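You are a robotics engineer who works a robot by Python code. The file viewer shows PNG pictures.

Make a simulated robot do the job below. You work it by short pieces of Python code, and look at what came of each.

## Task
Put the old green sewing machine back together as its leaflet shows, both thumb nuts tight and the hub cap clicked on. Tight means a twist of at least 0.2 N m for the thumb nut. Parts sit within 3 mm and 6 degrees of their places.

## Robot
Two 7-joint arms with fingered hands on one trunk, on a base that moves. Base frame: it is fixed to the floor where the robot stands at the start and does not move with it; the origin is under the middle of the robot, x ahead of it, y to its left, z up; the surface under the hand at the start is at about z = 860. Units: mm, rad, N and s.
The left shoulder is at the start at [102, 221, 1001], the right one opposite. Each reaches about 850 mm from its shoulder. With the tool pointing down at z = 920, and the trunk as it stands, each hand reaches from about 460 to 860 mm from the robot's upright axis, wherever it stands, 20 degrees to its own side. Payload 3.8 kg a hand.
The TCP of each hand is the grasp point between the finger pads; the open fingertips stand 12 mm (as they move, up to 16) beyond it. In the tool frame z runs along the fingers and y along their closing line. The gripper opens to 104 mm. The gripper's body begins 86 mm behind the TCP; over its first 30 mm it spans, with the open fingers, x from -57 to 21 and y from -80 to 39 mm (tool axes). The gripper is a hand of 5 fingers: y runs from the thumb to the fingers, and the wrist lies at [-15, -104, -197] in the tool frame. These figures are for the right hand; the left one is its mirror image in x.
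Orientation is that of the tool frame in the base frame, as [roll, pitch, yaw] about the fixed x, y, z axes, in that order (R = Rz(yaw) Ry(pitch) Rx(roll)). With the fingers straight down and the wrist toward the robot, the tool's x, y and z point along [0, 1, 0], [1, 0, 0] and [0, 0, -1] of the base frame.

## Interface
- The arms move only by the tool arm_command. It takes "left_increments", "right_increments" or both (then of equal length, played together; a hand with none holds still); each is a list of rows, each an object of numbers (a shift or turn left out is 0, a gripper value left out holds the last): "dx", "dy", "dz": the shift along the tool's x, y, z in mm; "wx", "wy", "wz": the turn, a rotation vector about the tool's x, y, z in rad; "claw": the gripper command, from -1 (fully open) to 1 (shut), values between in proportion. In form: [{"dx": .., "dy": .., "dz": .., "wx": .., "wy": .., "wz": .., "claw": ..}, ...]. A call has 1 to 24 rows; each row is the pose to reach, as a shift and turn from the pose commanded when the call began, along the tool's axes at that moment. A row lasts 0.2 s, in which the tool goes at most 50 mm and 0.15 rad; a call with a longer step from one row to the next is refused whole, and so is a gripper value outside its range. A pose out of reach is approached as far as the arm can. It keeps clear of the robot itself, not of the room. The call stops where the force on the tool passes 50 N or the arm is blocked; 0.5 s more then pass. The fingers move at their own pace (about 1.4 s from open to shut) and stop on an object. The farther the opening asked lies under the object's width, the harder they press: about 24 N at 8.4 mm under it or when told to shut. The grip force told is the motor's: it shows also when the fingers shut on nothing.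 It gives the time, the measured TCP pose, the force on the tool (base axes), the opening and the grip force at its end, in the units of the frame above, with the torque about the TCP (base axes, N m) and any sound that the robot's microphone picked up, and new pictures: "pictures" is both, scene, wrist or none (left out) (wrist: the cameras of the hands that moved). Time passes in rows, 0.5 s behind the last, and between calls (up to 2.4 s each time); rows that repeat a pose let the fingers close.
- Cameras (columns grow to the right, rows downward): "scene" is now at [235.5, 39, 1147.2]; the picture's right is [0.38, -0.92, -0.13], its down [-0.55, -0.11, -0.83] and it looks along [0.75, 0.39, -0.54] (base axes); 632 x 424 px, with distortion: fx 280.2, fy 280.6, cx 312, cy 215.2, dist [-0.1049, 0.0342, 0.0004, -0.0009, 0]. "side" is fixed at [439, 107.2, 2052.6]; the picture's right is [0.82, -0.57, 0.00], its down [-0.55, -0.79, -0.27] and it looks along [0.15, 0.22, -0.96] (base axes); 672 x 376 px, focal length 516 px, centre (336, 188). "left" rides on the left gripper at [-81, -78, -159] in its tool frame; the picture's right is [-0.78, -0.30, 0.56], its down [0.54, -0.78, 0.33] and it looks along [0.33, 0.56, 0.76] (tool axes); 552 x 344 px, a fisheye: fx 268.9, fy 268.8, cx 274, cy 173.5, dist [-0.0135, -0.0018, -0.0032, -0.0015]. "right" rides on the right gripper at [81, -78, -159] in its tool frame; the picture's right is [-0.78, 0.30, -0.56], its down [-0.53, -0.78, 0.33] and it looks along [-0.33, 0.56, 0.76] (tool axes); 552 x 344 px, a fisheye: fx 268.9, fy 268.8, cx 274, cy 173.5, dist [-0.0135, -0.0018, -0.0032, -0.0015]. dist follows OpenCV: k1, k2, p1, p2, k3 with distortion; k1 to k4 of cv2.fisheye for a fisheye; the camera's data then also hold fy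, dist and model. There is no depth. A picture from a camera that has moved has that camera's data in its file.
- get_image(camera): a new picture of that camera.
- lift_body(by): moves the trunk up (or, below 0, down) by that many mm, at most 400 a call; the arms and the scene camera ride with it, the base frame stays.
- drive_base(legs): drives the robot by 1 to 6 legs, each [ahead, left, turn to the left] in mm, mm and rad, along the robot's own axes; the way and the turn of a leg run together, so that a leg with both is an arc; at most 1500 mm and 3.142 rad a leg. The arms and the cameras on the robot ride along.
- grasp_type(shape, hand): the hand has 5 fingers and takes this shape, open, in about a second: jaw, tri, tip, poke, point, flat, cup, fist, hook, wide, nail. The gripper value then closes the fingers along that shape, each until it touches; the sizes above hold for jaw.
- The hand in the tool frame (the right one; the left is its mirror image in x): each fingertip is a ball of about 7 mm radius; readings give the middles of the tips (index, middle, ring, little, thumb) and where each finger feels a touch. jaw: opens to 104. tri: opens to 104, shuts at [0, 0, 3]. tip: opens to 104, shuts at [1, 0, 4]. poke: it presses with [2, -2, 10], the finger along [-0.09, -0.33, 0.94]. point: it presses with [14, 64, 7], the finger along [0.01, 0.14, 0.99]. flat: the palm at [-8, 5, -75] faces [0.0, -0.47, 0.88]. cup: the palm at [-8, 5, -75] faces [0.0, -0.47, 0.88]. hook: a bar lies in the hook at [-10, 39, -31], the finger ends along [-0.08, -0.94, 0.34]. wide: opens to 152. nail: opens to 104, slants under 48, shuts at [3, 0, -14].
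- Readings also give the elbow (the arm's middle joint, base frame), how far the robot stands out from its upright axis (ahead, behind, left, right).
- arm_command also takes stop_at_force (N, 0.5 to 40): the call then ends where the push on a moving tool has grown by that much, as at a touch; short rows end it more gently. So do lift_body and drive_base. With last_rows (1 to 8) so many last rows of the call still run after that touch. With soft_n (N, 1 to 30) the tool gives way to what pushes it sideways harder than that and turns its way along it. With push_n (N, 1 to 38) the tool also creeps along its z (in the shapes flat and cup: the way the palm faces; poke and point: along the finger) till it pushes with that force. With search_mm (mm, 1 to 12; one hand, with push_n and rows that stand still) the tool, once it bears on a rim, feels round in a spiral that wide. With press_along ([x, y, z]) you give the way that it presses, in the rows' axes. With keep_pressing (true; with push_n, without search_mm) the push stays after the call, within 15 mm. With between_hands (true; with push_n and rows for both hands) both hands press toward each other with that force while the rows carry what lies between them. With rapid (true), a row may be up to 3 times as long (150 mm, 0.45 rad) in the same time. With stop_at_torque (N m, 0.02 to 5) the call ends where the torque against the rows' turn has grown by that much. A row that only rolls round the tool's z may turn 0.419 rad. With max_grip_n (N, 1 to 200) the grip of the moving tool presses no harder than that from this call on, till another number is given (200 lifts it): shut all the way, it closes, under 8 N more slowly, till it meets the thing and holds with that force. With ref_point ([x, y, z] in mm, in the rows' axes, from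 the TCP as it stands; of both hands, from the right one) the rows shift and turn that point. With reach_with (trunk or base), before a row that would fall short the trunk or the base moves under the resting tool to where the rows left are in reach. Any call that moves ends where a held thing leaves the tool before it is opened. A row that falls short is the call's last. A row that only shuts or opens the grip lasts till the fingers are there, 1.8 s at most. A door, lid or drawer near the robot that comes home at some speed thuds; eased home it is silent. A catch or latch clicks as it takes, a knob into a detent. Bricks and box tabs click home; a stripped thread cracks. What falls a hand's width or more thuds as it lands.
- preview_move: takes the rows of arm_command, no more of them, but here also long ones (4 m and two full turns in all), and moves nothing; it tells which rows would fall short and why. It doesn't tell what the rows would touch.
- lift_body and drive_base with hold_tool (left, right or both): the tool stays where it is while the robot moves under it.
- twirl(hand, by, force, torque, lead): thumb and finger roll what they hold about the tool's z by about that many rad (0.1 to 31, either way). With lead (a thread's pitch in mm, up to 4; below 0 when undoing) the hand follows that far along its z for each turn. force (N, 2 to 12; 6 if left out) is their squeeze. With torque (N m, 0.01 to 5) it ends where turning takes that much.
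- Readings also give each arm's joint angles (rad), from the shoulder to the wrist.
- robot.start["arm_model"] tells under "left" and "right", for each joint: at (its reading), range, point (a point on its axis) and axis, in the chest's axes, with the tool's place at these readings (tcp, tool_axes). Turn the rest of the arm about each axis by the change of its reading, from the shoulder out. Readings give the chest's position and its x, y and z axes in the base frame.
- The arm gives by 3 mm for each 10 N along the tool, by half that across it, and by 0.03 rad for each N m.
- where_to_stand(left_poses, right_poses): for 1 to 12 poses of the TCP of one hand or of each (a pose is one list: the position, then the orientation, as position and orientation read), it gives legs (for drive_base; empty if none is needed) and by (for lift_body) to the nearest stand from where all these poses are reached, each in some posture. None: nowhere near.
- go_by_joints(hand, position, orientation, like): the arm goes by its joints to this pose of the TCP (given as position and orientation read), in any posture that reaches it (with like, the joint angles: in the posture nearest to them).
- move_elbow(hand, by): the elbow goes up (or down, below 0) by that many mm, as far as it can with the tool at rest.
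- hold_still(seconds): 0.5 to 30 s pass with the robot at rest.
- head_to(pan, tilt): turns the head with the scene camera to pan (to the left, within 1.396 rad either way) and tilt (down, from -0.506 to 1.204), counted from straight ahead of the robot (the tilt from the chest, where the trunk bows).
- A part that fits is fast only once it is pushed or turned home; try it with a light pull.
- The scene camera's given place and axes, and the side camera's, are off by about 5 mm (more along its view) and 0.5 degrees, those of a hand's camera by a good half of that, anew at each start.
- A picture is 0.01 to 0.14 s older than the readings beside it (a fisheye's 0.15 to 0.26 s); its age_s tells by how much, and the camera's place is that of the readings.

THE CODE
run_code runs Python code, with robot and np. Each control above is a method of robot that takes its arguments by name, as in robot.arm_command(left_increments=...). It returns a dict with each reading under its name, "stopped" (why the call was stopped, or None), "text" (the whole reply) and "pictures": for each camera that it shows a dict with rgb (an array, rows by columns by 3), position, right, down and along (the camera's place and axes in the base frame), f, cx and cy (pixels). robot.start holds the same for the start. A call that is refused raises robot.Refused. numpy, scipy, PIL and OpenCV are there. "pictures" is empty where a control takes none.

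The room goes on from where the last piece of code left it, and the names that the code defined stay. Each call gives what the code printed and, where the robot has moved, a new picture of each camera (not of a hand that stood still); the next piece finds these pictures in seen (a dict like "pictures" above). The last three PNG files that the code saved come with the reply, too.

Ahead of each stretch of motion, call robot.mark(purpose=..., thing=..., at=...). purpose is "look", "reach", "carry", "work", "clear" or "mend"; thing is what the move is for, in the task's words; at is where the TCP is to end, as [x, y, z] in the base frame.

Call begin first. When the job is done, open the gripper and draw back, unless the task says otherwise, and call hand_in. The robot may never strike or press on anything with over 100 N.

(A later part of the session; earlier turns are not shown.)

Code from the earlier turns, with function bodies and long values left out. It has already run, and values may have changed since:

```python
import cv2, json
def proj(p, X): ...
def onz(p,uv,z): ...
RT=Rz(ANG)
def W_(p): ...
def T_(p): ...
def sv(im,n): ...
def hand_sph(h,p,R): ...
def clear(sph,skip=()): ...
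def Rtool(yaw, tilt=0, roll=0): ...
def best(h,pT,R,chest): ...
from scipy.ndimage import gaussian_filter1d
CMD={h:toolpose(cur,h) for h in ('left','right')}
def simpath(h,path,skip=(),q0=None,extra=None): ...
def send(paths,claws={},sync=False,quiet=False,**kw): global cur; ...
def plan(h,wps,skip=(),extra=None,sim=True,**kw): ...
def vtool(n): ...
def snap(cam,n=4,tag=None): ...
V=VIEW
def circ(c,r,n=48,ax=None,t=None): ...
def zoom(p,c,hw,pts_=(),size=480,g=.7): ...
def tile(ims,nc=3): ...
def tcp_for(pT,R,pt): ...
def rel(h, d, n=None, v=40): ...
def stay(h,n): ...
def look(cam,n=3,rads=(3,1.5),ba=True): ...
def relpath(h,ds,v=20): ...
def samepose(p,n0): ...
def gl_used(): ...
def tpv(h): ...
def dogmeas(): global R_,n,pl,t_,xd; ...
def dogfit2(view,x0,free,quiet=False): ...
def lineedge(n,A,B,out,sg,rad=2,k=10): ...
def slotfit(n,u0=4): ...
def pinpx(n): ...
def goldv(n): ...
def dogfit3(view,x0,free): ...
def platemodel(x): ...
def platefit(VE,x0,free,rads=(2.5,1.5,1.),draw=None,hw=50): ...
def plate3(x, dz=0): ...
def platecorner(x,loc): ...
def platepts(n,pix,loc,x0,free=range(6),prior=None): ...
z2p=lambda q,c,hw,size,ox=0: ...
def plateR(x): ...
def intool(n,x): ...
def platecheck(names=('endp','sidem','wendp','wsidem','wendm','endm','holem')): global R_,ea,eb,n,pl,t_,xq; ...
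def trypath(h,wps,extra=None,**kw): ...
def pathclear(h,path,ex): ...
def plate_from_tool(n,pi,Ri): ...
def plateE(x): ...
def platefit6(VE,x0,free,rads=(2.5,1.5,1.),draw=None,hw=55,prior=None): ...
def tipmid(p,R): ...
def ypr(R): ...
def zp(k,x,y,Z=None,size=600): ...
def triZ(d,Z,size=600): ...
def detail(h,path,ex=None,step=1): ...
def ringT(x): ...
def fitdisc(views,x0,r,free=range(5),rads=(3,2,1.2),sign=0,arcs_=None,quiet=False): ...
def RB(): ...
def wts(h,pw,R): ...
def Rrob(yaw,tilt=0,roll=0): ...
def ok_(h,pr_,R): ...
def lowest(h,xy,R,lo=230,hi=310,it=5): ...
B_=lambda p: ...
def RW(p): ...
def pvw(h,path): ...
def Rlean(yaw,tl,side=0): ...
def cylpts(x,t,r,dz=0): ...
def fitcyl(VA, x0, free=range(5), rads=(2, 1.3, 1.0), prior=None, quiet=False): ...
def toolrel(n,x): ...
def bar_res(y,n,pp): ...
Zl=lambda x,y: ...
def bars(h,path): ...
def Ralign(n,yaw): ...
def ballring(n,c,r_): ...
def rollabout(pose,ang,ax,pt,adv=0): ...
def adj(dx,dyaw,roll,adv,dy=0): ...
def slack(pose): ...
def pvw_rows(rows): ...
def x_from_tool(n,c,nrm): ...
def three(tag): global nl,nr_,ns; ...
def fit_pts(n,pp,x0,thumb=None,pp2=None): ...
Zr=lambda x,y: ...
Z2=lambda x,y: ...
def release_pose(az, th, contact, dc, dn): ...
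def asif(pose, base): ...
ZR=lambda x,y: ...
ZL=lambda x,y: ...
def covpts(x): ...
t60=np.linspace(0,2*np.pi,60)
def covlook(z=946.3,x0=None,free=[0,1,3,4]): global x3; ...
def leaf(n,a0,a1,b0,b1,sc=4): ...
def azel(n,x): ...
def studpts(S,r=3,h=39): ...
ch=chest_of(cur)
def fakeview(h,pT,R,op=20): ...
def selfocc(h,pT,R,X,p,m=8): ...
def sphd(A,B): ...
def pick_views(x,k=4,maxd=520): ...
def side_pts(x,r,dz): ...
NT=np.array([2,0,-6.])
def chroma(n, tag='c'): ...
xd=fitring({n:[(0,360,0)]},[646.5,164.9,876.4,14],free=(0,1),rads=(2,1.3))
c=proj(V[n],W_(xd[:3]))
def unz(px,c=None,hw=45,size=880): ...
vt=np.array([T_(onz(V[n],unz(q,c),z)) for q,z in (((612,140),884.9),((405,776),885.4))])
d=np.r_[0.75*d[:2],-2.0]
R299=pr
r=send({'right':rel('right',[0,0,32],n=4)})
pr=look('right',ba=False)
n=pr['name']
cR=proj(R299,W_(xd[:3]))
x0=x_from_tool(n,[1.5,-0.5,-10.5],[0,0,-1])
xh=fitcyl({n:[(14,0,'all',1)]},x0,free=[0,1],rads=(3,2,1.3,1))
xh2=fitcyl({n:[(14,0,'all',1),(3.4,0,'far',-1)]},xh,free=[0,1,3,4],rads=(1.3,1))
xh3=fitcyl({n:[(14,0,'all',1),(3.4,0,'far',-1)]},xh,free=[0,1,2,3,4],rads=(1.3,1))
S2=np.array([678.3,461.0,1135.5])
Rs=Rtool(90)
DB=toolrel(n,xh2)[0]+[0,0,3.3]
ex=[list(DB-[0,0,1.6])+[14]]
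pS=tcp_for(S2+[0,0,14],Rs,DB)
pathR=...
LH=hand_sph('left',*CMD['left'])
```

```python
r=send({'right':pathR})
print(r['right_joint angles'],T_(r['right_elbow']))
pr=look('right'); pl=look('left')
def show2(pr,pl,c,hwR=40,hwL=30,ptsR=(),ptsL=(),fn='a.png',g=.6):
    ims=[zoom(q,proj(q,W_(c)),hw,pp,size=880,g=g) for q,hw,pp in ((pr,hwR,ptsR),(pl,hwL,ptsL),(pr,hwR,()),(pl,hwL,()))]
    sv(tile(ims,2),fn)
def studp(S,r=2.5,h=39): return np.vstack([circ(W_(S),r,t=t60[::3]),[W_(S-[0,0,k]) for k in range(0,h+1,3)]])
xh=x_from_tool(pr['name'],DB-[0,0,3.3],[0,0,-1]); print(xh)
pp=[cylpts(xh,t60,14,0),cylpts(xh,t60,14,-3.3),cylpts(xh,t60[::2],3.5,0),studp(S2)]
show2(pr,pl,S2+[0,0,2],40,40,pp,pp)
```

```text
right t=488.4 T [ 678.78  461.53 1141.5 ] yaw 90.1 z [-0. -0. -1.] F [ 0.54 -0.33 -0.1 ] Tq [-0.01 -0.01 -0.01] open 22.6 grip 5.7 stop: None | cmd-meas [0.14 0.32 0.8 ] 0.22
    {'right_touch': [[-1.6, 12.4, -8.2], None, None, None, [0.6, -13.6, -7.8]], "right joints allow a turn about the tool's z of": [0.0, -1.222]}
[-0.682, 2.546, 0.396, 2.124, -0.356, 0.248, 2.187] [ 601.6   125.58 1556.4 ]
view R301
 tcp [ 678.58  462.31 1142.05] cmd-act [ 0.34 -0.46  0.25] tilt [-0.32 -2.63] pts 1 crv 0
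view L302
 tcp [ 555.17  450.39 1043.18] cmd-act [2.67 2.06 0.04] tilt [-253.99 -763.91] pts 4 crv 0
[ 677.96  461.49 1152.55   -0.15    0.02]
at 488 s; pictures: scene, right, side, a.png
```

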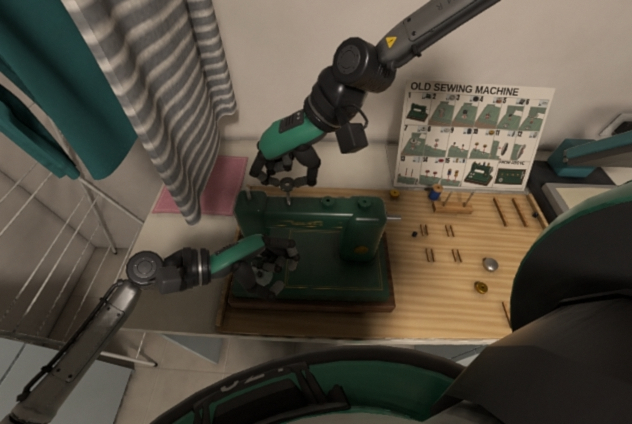

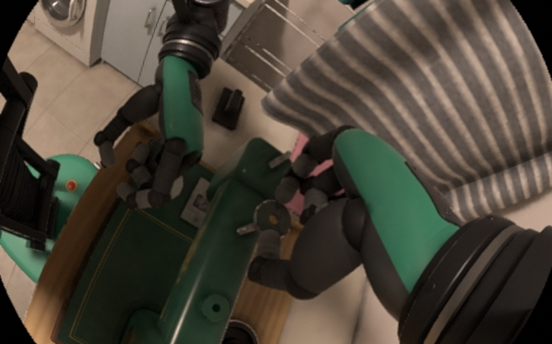

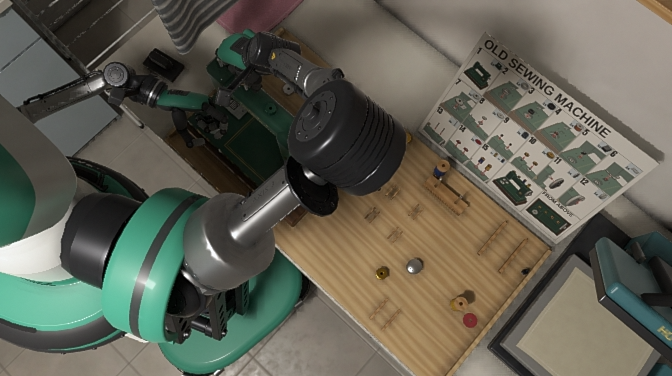

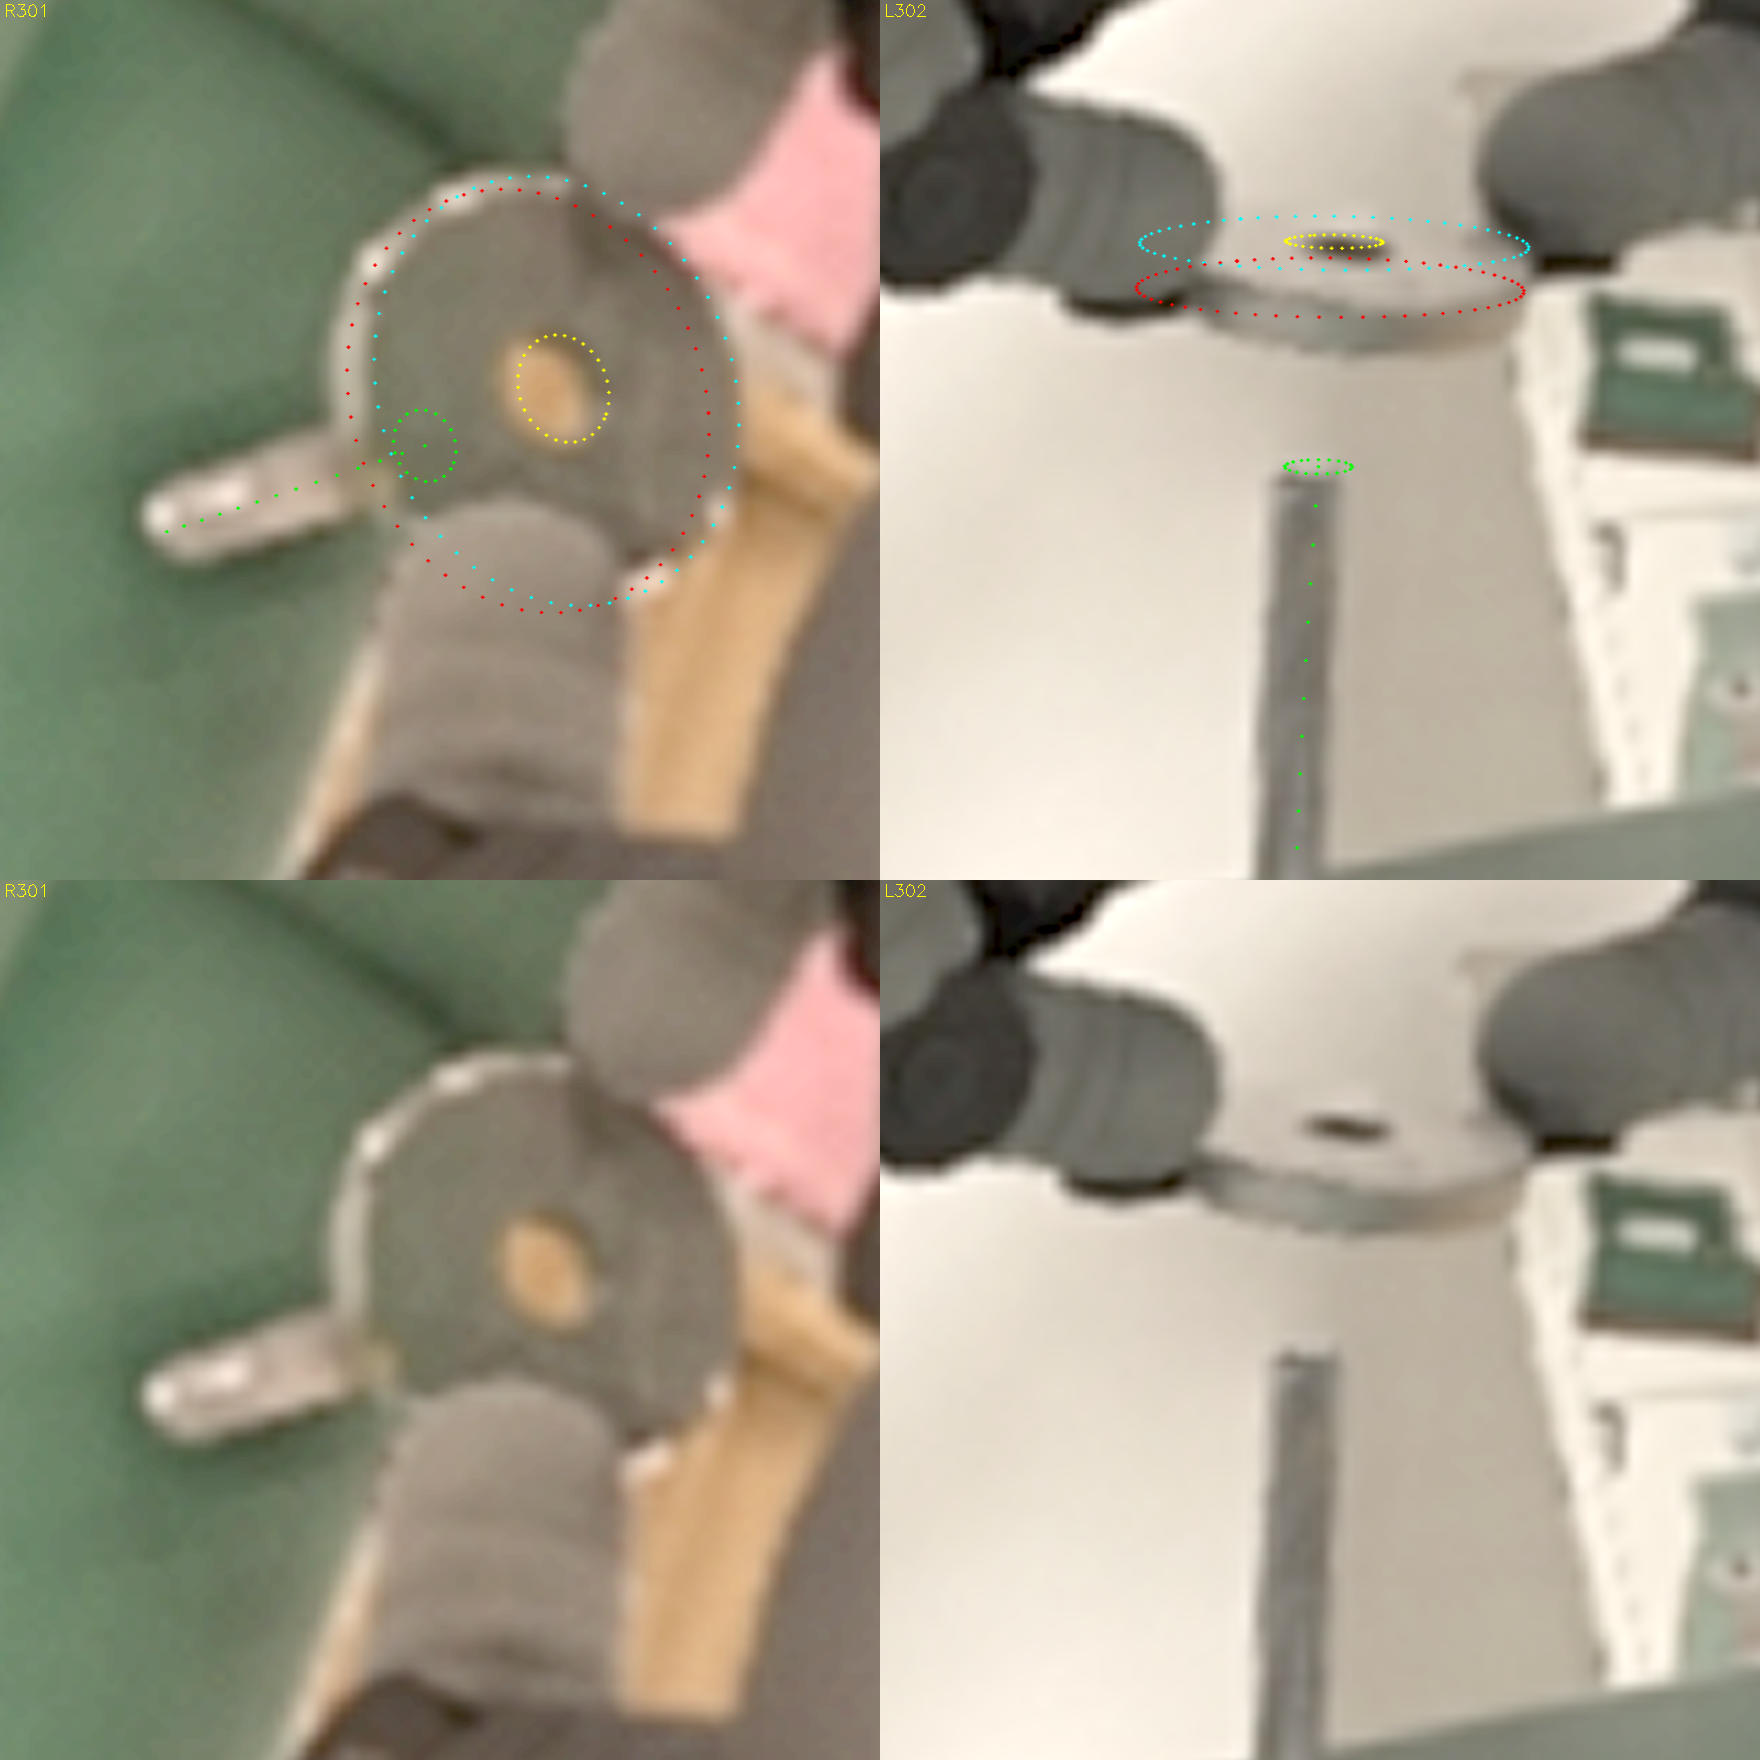

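```python
def latdir(p,S):
    d=np.array(S[:2])-T_(np.array(p['position']))[:2]; d/=np.linalg.norm(d); return np.array([d[1],-d[0],0])   # to the right in the picture
def srect(p,S,hw=20,z0=-30,z1=30,sc=20,marks=(),g=.6,raw=False):
    e=latdir(p,S); s=np.arange(-hw,hw,1/sc); z=np.arange(z1,z0,-1/sc)
    X=np.array(S)+s[None,:,None]*e+z[:,None,None]*np.array([0,0,1.]); uv=proj(p,X@RT.T).astype(np.float32)
    im=cv2.remap(p['rgb'].astype(np.float32),uv[...,0],uv[...,1],cv2.INTER_CUBIC).clip(0,255)
    if raw: return s,z,im
    im=(255*(im/max(np.percentile(im,99.5),1)).clip(0,1)**g).astype(np.uint8).copy()
    for k in range(-hw,hw+1):
        x=int(round((k+hw)*sc)); cv2.line(im,(x,0),(x,14 if k%5==0 else 6),(0,255,255),1); cv2.line(im,(x,im.shape[0]-(14 if k%5==0 else 6)),(x,im.shape[0]),(0,255,255),1)
    for k in range(int(z0),int(z1)+1):
        if k%5==0: y=int(round((z1-k)*sc)); cv2.line(im,(0,y),(12,y),(0,255,255),1); cv2.putText(im,str(k),(14,y+4),0,.4,(0,255,255),1)
    cols=[(255,0,0),(0,255,0),(255,255,0),(255,0,255)]
    for i,m in enumerate(marks):
        for mm in np.atleast_1d(m):
            x=int(round((mm+hw)*sc))
            for y in range(0,im.shape[0],14): cv2.line(im,(x,y),(x,y+3),cols[i%4],1)
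    cv2.putText(im,p.get('name',''),(40,34),0,.6,(255,255,0),1); return im
def postc(p,S,r,z0,z1,rng=2.5,tol=.7):
    # lateral centre of an upright cylinder from its two side edges
    s,z,im=srect(p,S,int(r+rng+4),z0,z1,20,raw=True); pf=np.log(im+12).mean(0); G=np.linalg.norm(np.gradient(gaussian_filter1d(pf,3,axis=0),axis=0),axis=1)
    bestv=(-1,)
    for c in np.arange(-rng,rng,.025):
        for rr in np.arange(r-tol,r+tol,.05):
            v=np.sqrt(np.interp(c-rr,s,G)*np.interp(c+rr,s,G))
            if v>bestv[0]: bestv=(v,c,rr)
    return round(bestv[1],2),round(bestv[2],2)
def latsol(pr,pl,S,a,b):
    A=np.array([latdir(pr,S)[:2],latdir(pl,S)[:2]]); return np.r_[np.linalg.solve(A,[a,b]),0]
def latof(p,S,X):
    # lateral coordinate (in the plane through S) of the tray point X as seen from p
    o=T_(np.array(p['position']))[:2]; e=latdir(p,S)[:2]; f=np.array([-e[1],e[0]]); d=np.array(X[:2])-o
    return float(d@e/(d@f)*((np.array(S[:2])-o)@f))
a=postc(pr,S2,2.5,-32,-22); b=postc(pl,S2,2.5,-12,-2); print(a,b,latsol(pr,pl,S2,a[0],b[0]),azel(pr['name'],S2),azel(pl['name'],S2))
x1=fitcyl({pr['name']:[(14,0,(100,260),0),(14,0,(-80,-30),0),(14,-3.3,(-60,20),-1)]},xh,free=[0,1,3,4],rads=(2,1.3,1)); print(latof(pr,S2,x1))
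sv(np.hstack([srect(pr,S2,20,-45,45,18,[a[0]+np.array([-2.5,0,2.5])]),srect(pl,S2,20,-45,45,18,[b[0]+np.array([-2.5,0,2.5])])]),'a.png')
```

```text
(np.float64(-0.25), np.float64(3.15)) (np.float64(-0.65), np.float64(2.45)) [0.26 0.6  0.  ] (203, -136, 56) (223, 149, 12)
[ 676.87  462.08 1152.55   -5.8    -8.61] n 54 med 0.16 [0.01, -0.27, 0.09]
-1.7761960780249328
at 488 s; pictures: a.png
```

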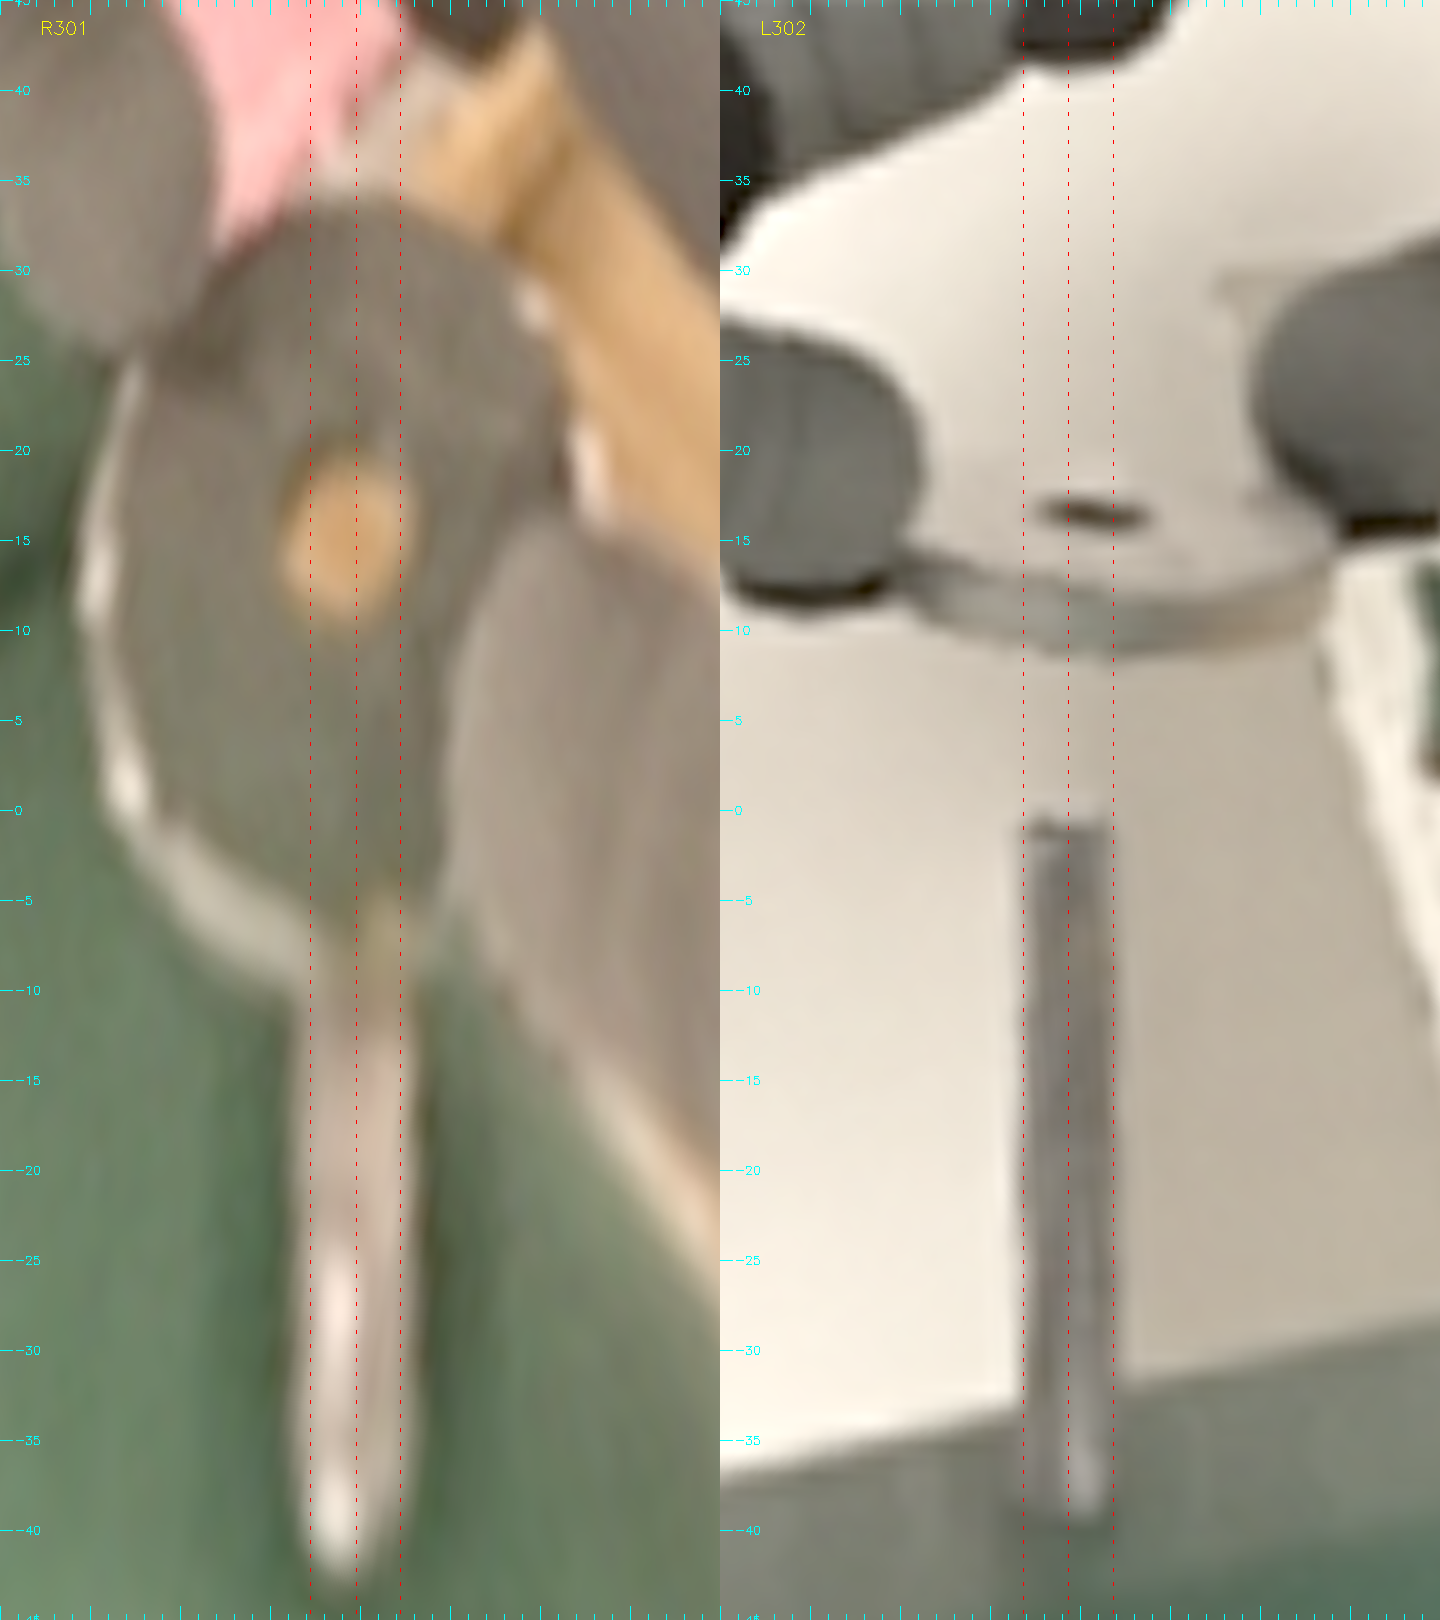

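```python
d=latsol(pr,pl,S2,0.4,-1.4); print(d)
path=relpath('right',[d+[0,0,-5],d+[0,0,-20]],v=20)
r=send({'right':path},stop_at_force=1.5)
pr=look('right',ba=False); pl=snap('left',3); samepose(pl,'L302')
sv(np.hstack([srect(pr,S2,20,-45,25,18,[a[0]+np.array([-2.5,0,2.5])]),srect(pl,S2,20,-45,25,18,[b[0]+np.array([-2.5,0,2.5])])]),'a.png')
```

```text
[1.39 0.79 0.  ]
right t=490.1 T [ 679.98  461.87 1122.5 ] yaw 90.1 z [-0. -0. -1.] F [0.22 0.05 0.  ] Tq [0.02 0.01 0.01] open 22.6 grip 5.7 stop: None | cmd-meas [ 0.33  0.77 -0.2 ] 0.12
    {'right_touch': [[-1.1, 13.6, -8.0], None, None, None, [-0.1, -13.7, -7.9]], "right joints allow a turn about the tool's z of": [0.0, -1.047]}
view R303
 tcp [ 680.19  462.32 1122.43] cmd-act [ 0.12  0.32 -0.13] tilt [ 0.19 -1.23] pts 1 crv 0
view L304
at 490 s; pictures: scene, right, side, a.png
```

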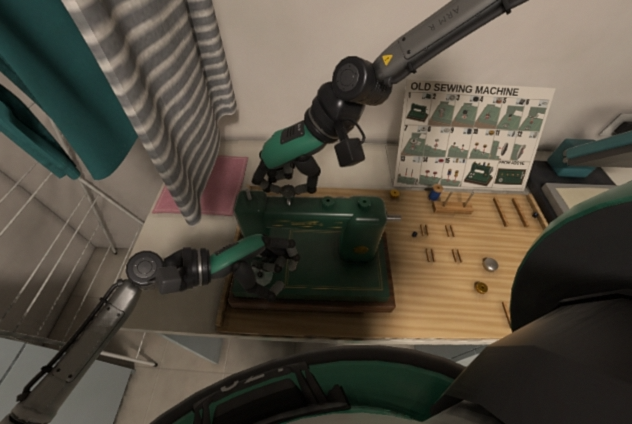

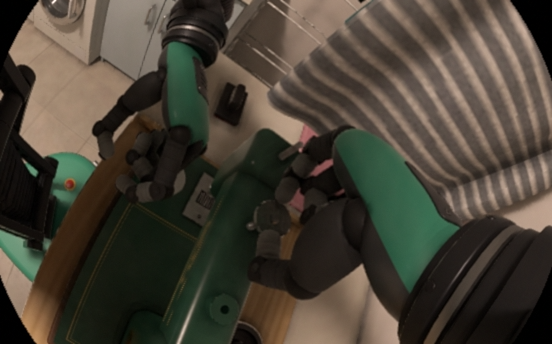

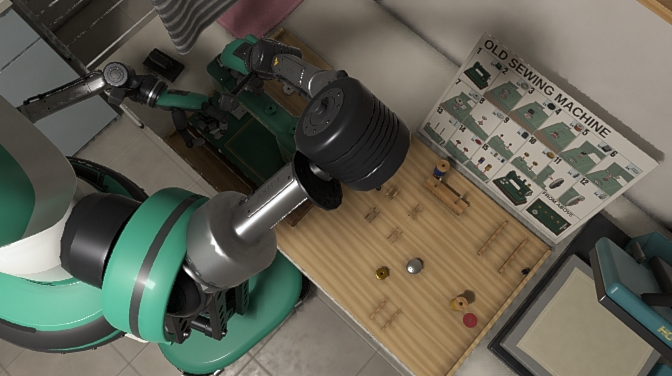

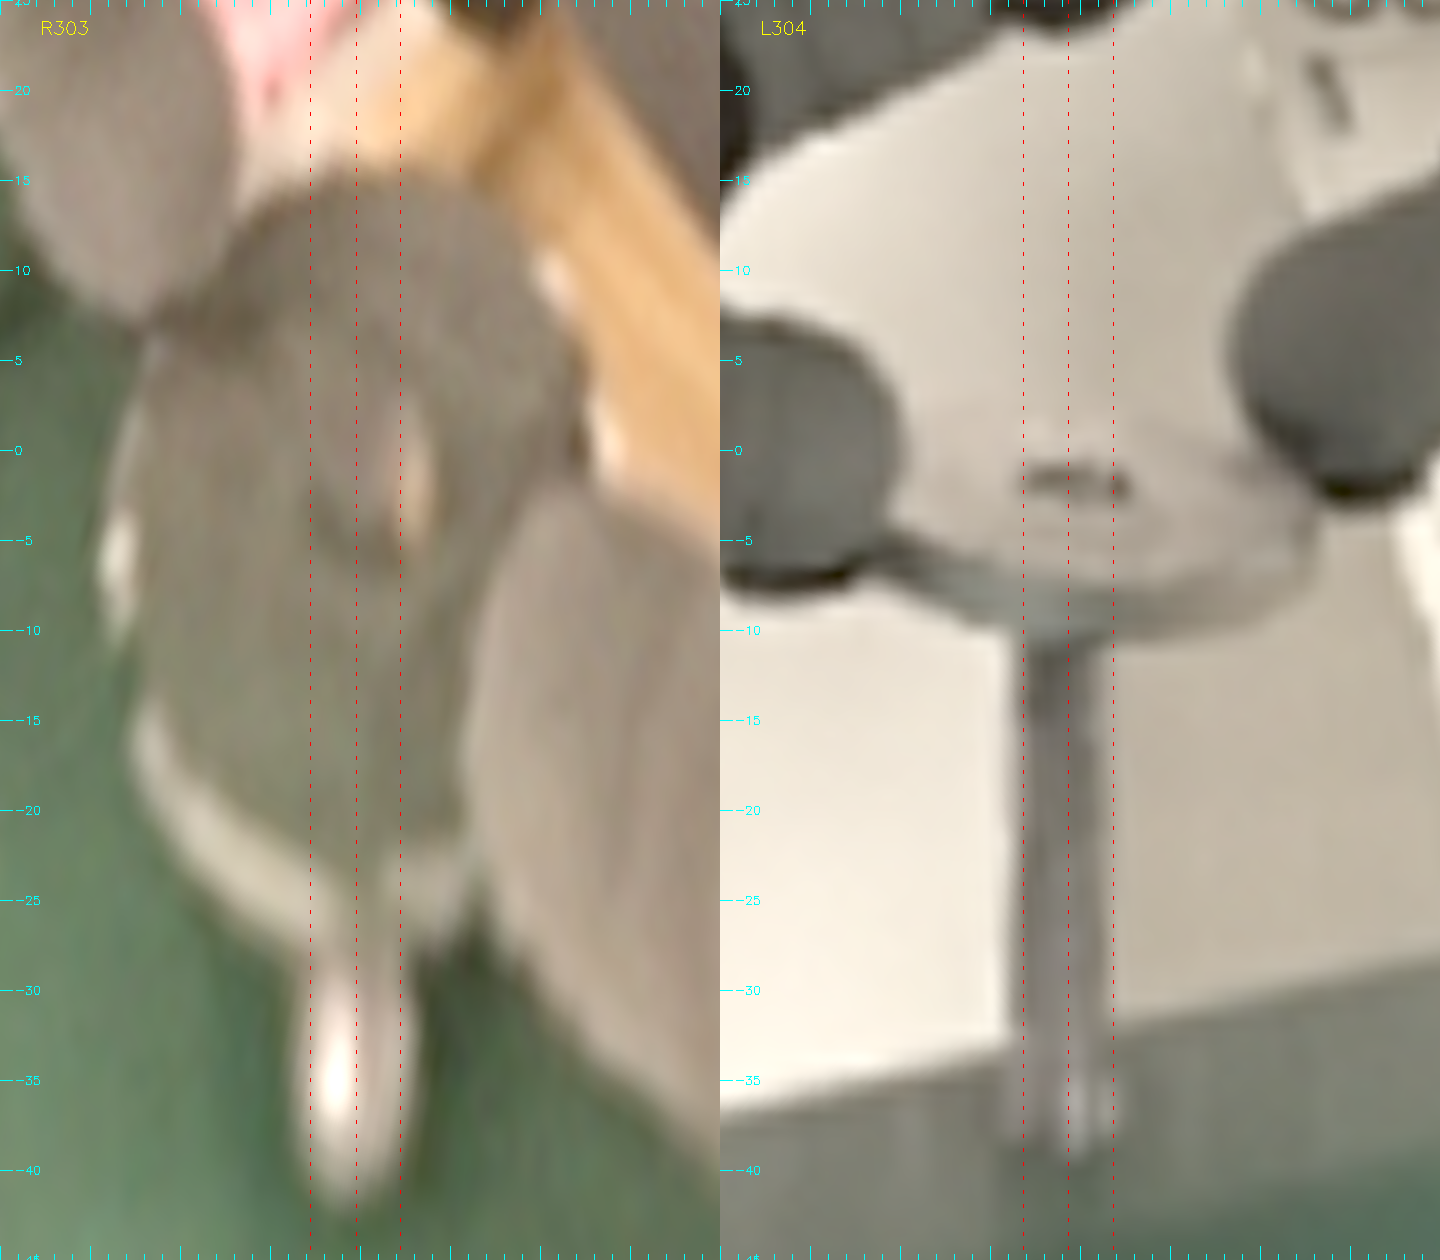

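```python
d=latsol(pr,pl,S2,-0.7,-0.7); print(d)
path=relpath('right',[d+[0,0,-6],d+[0,0,-32]],v=24)
simpath('right',path,('stud2',))
r=send({'right':path},stop_at_force=1.8)
pr=look('right',ba=False); pl=snap('left',3); samepose(pl,'L302')
sv(np.hstack([srect(pr,S2,20,-60,10,18,[a[0]+np.array([-2.5,0,2.5])]),srect(pl,S2,20,-60,10,18,[b[0]+np.array([-2.5,0,2.5])])]),'a.png')
```

```text
[-0.1   0.88  0.  ]
 sim right rows 8 ik True hand (8.8, 'head', 15, 7) arm (166.0, 'boss2', 11, 7) jmargin 0.02 elbow [ 626.  140. 1523.] q [-0.86  2.54  0.42  2.08 -0.45  0.15  2.19]
right t=492.5 T [ 680.13  462.97 1092.8 ] yaw 89.8 z [ 0.  0. -1.] F [ 0.89 -0.61 -0.2 ] Tq [ 0.03  0.04 -0.02] open 21.8 grip 5.2 stop: stopped in row 8 (right hand): the force on the tool changed by as much as was asked; the commanded pose now lies on the row's line, as far along as the tool got | cmd-meas [ 0.08  0.56 -2.5 ] 0.18
    {'right_touch': [[-0.6, 13.4, -7.3], None, None, None, [-0.1, -14.0, -7.9]], "right joints allow a turn about the tool's z of": [0.0, -0.873], 'stopped in row 8 (right hand)': "the force on the tool changed by as much as was asked; the commanded pose now lies on the row's line, as far along as the tool got"}
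view R305
 tcp [ 680.12  462.17 1092.27] cmd-act [0.01 0.8  0.53] tilt [ 0.33 -0.56] pts 2 crv 56
view L306
at 492 s; pictures: scene, right, side, a.png
```

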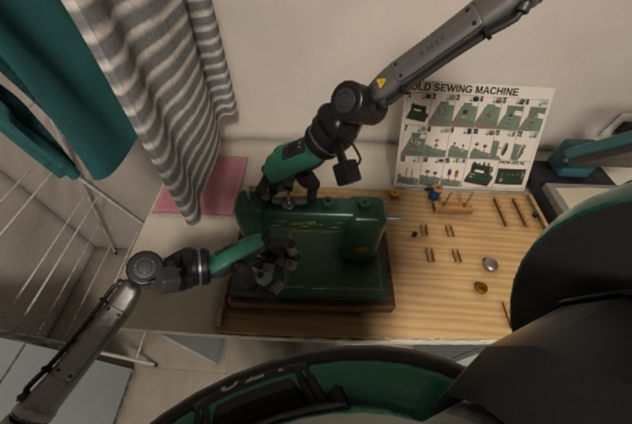

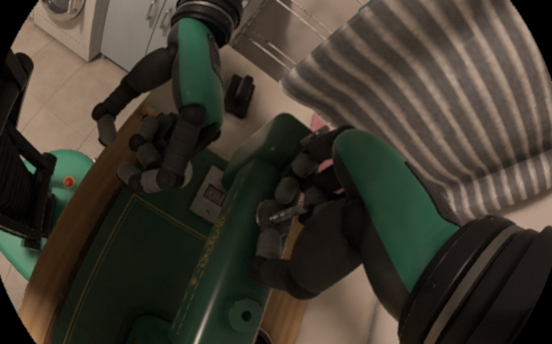

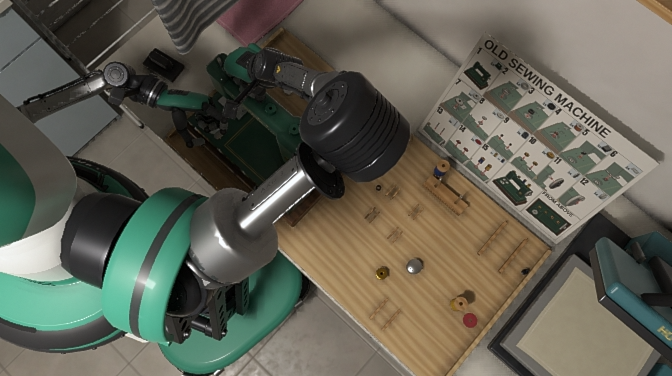

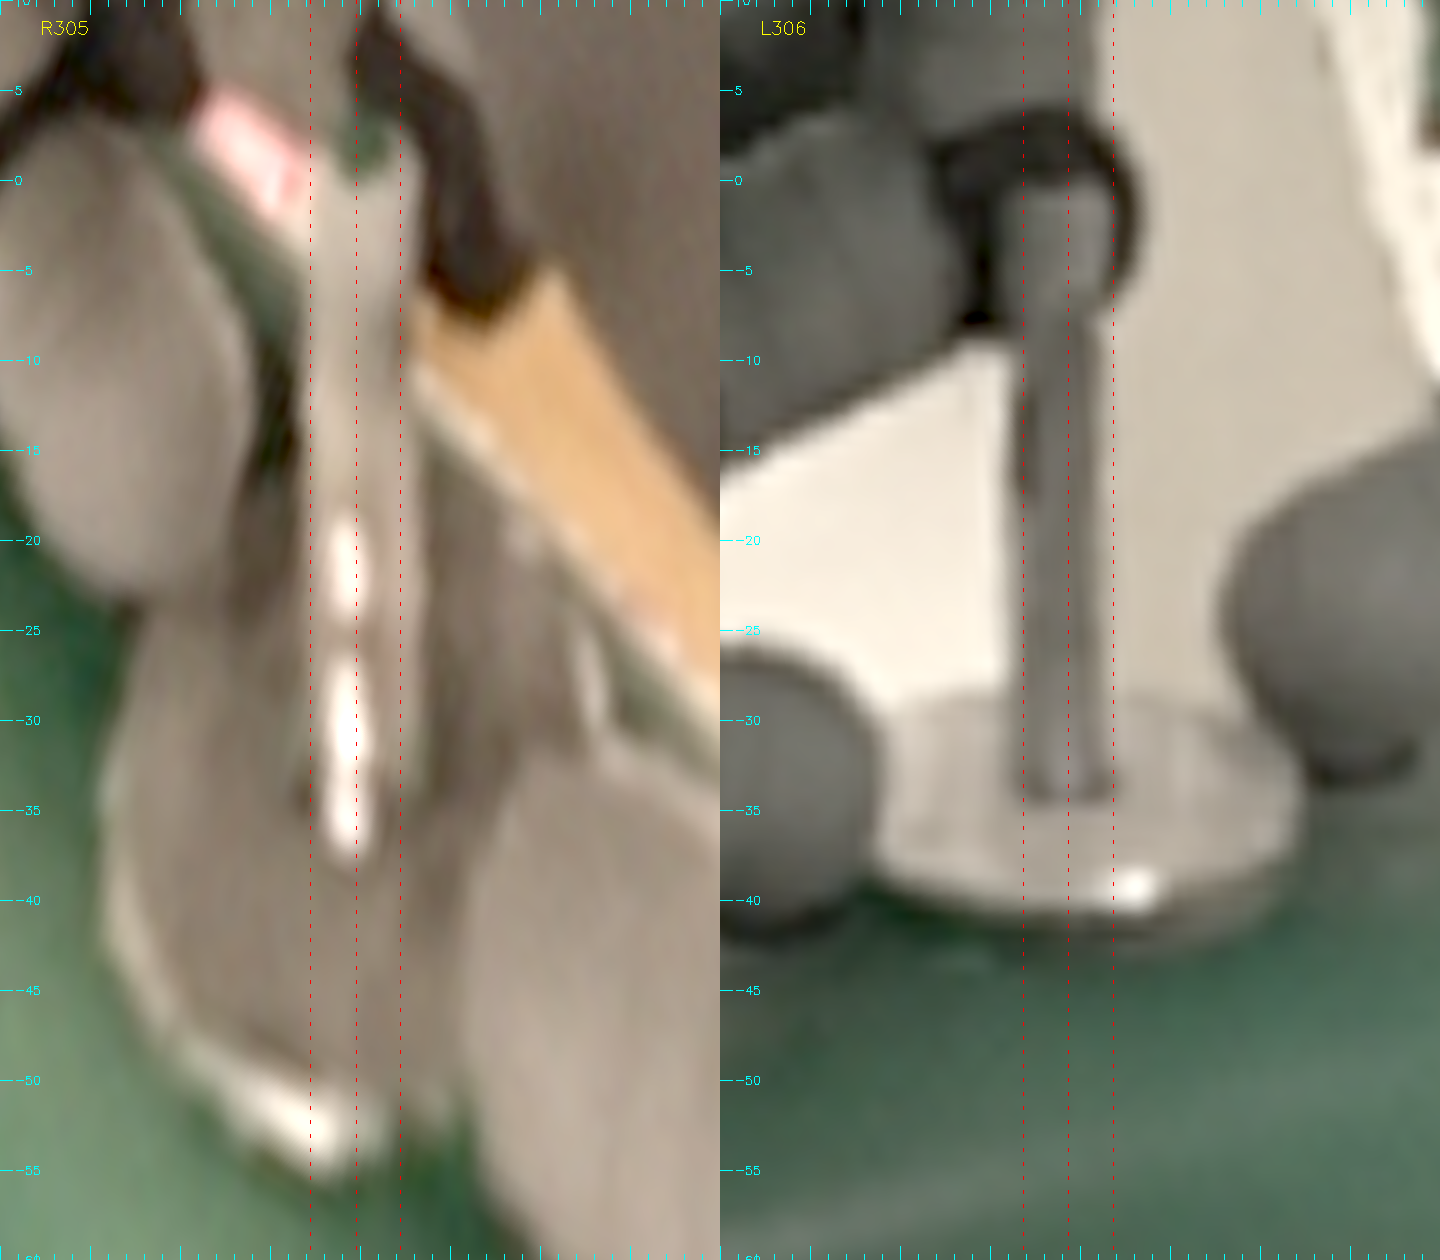

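```python
DL=np.array([802.9,490.3,873.]); 
for y in (95,100,105,110):
    R=Rtool(y); pg=tcp_for(DL,R,NT); print(y,best('right',pg,R,ch),clear(hand_sph('right',W_(pg),R),('table',)),clear(hand_sph('right',W_(pg+[0,0,40]),R),('table',)))
Rd=Rtool(103); pg=tcp_for(DL,Rd,NT)
p0=T_(CMD['right'][0]); CMD['right']=(CMD['right'][0],Rs)
pathR=plan('right',[(p0+[0,-1,50],Rs),([745,462,1160],Rtool(96)),([800,478,1100],Rd),(pg+[3,-3,90],Rd),(pg+[0,0,25],Rd)],v=170,blend=20,skip=('stud2',)); detail('right',pathR)
```

```text
95 (2.7, 11, 52.5) (2.7, 'arm', 25) (1.7, 'arm', 25)
100 (10.8, 11, 55.9) (10.8, 'arm', 25) (10.1, 'arm', 25)
105 (13.0, 15, 57.1) (14.5, 'pillar', 25) (14.5, 'pillar', 25)
110 (13.0, 22, 57.5) (20.9, 'pillar', 25) (20.9, 'pillar', 25)
 sim right rows 15 ik False hand (12.7, 'pillar', 25, 14) arm (103.3, 'pillar', 11, 14) jmargin 0.01 elbow [ 655.  151. 1460.] q [-1.14  2.56  0.3   1.68  0.58  0.41  0.79]
 preview: right hand would fall short: row 8, 9, 10, 11, 12, 13, 14, 15 (row 8: joint 1, 2 at its end (1 is at the shoulder); short by 11.0 mm and 0.0 rad; another posture of the arm reaches the last pose; with reach_with the robot looks for a place from which the rows are in reach)
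0 [ 680.  463. 1100.] (1.2, 'stud2', 17)  (175.4, 'boss2') [-0.83  2.54  0.41  2.09 -0.44  0.17  2.19] m0.02 dsw 366 
1 [ 680.  462. 1121.] (16.1, 'stud2', 17)  (196.1, 'boss2') [-0.76  2.54  0.41  2.11 -0.42  0.21  2.21] m0.03 dsw 362 
2 [ 691.  462. 1145.] (36.8, 'stud2', 24)  (218.5, 'boss2') [-0.72  2.51  0.43  2.08 -0.42  0.3   2.2 ] m0.05 dsw 370 
3 [ 721.  462. 1154.] (55.2, 'stud1', 15)  (229.1, 'boss2') [-0.78  2.47  0.49  1.95 -0.42  0.44  2.13] m0.09 dsw 404 
4 [ 749.  464. 1153.] (70.3, 'stud1', 15)  (235.0, 'boss2') [-0.87  2.46  0.56  1.81 -0.42  0.55  2.05] m0.11 dsw 437 
5 [ 771.  470. 1132.] (69.5, 'head', 15)  (218.7, 'rack') [-1.01  2.48  0.63  1.68 -0.41  0.61  1.96] m0.09 dsw 466 
6 [ 792.  476. 1108.] (70.2, 'head', 15)  (208.0, 'rack') [-1.14  2.51  0.7   1.53 -0.39  0.67  1.86] m0.02 dsw 496 
7 [ 801.  479. 1080.] (70.4, 'head', 15)  (192.4, 'pillar') [-1.14  2.56  0.61  1.52 -0.24  0.59  1.7 ] m0.01 dsw 512 NOIK
8 [ 803.  482. 1048.] (71.8, 'head', 15)  (167.8, 'pillar') [-1.14  2.56  0.55  1.58 -0.15  0.48  1.59] m0.01 dsw 522 NOIK
9 [ 805.  484. 1016.] (68.0, 'boss1', 25)  (146.5, 'pillar') [-1.14  2.56  0.5   1.63 -0.04  0.39  1.46] m0.01 dsw 533 NOIK
10 [806. 486. 984.] (40.9, 'pillar', 25)  (128.9, 'pillar') [-1.14  2.56  0.45  1.67  0.1   0.31  1.3 ] m0.01 dsw 546 NOIK
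11 [807. 488. 952.] (19.4, 'pillar', 25)  (114.5, 'pillar') [-1.14  2.56  0.41  1.71  0.27  0.26  1.13] m0.01 dsw 560 NOIK
12 [806. 489. 920.] (13.0, 'pillar', 25)  (113.2, 'pillar') [-1.14  2.56  0.34  1.66  0.56  0.41  0.82] m0.01 dsw 573 NOIK
13 [805. 490. 899.] (12.8, 'pillar', 25)  (106.3, 'pillar') [-1.14  2.56  0.31  1.67  0.54  0.41  0.83] m0.01 dsw 583 NOIK
14 [805. 491. 892.] (12.7, 'pillar', 25)  (103.3, 'pillar') [-1.14  2.56  0.3   1.68  0.58  0.41  0.79] m0.01 dsw 586 NOIK
at 492 s; pictures: scene, side
```

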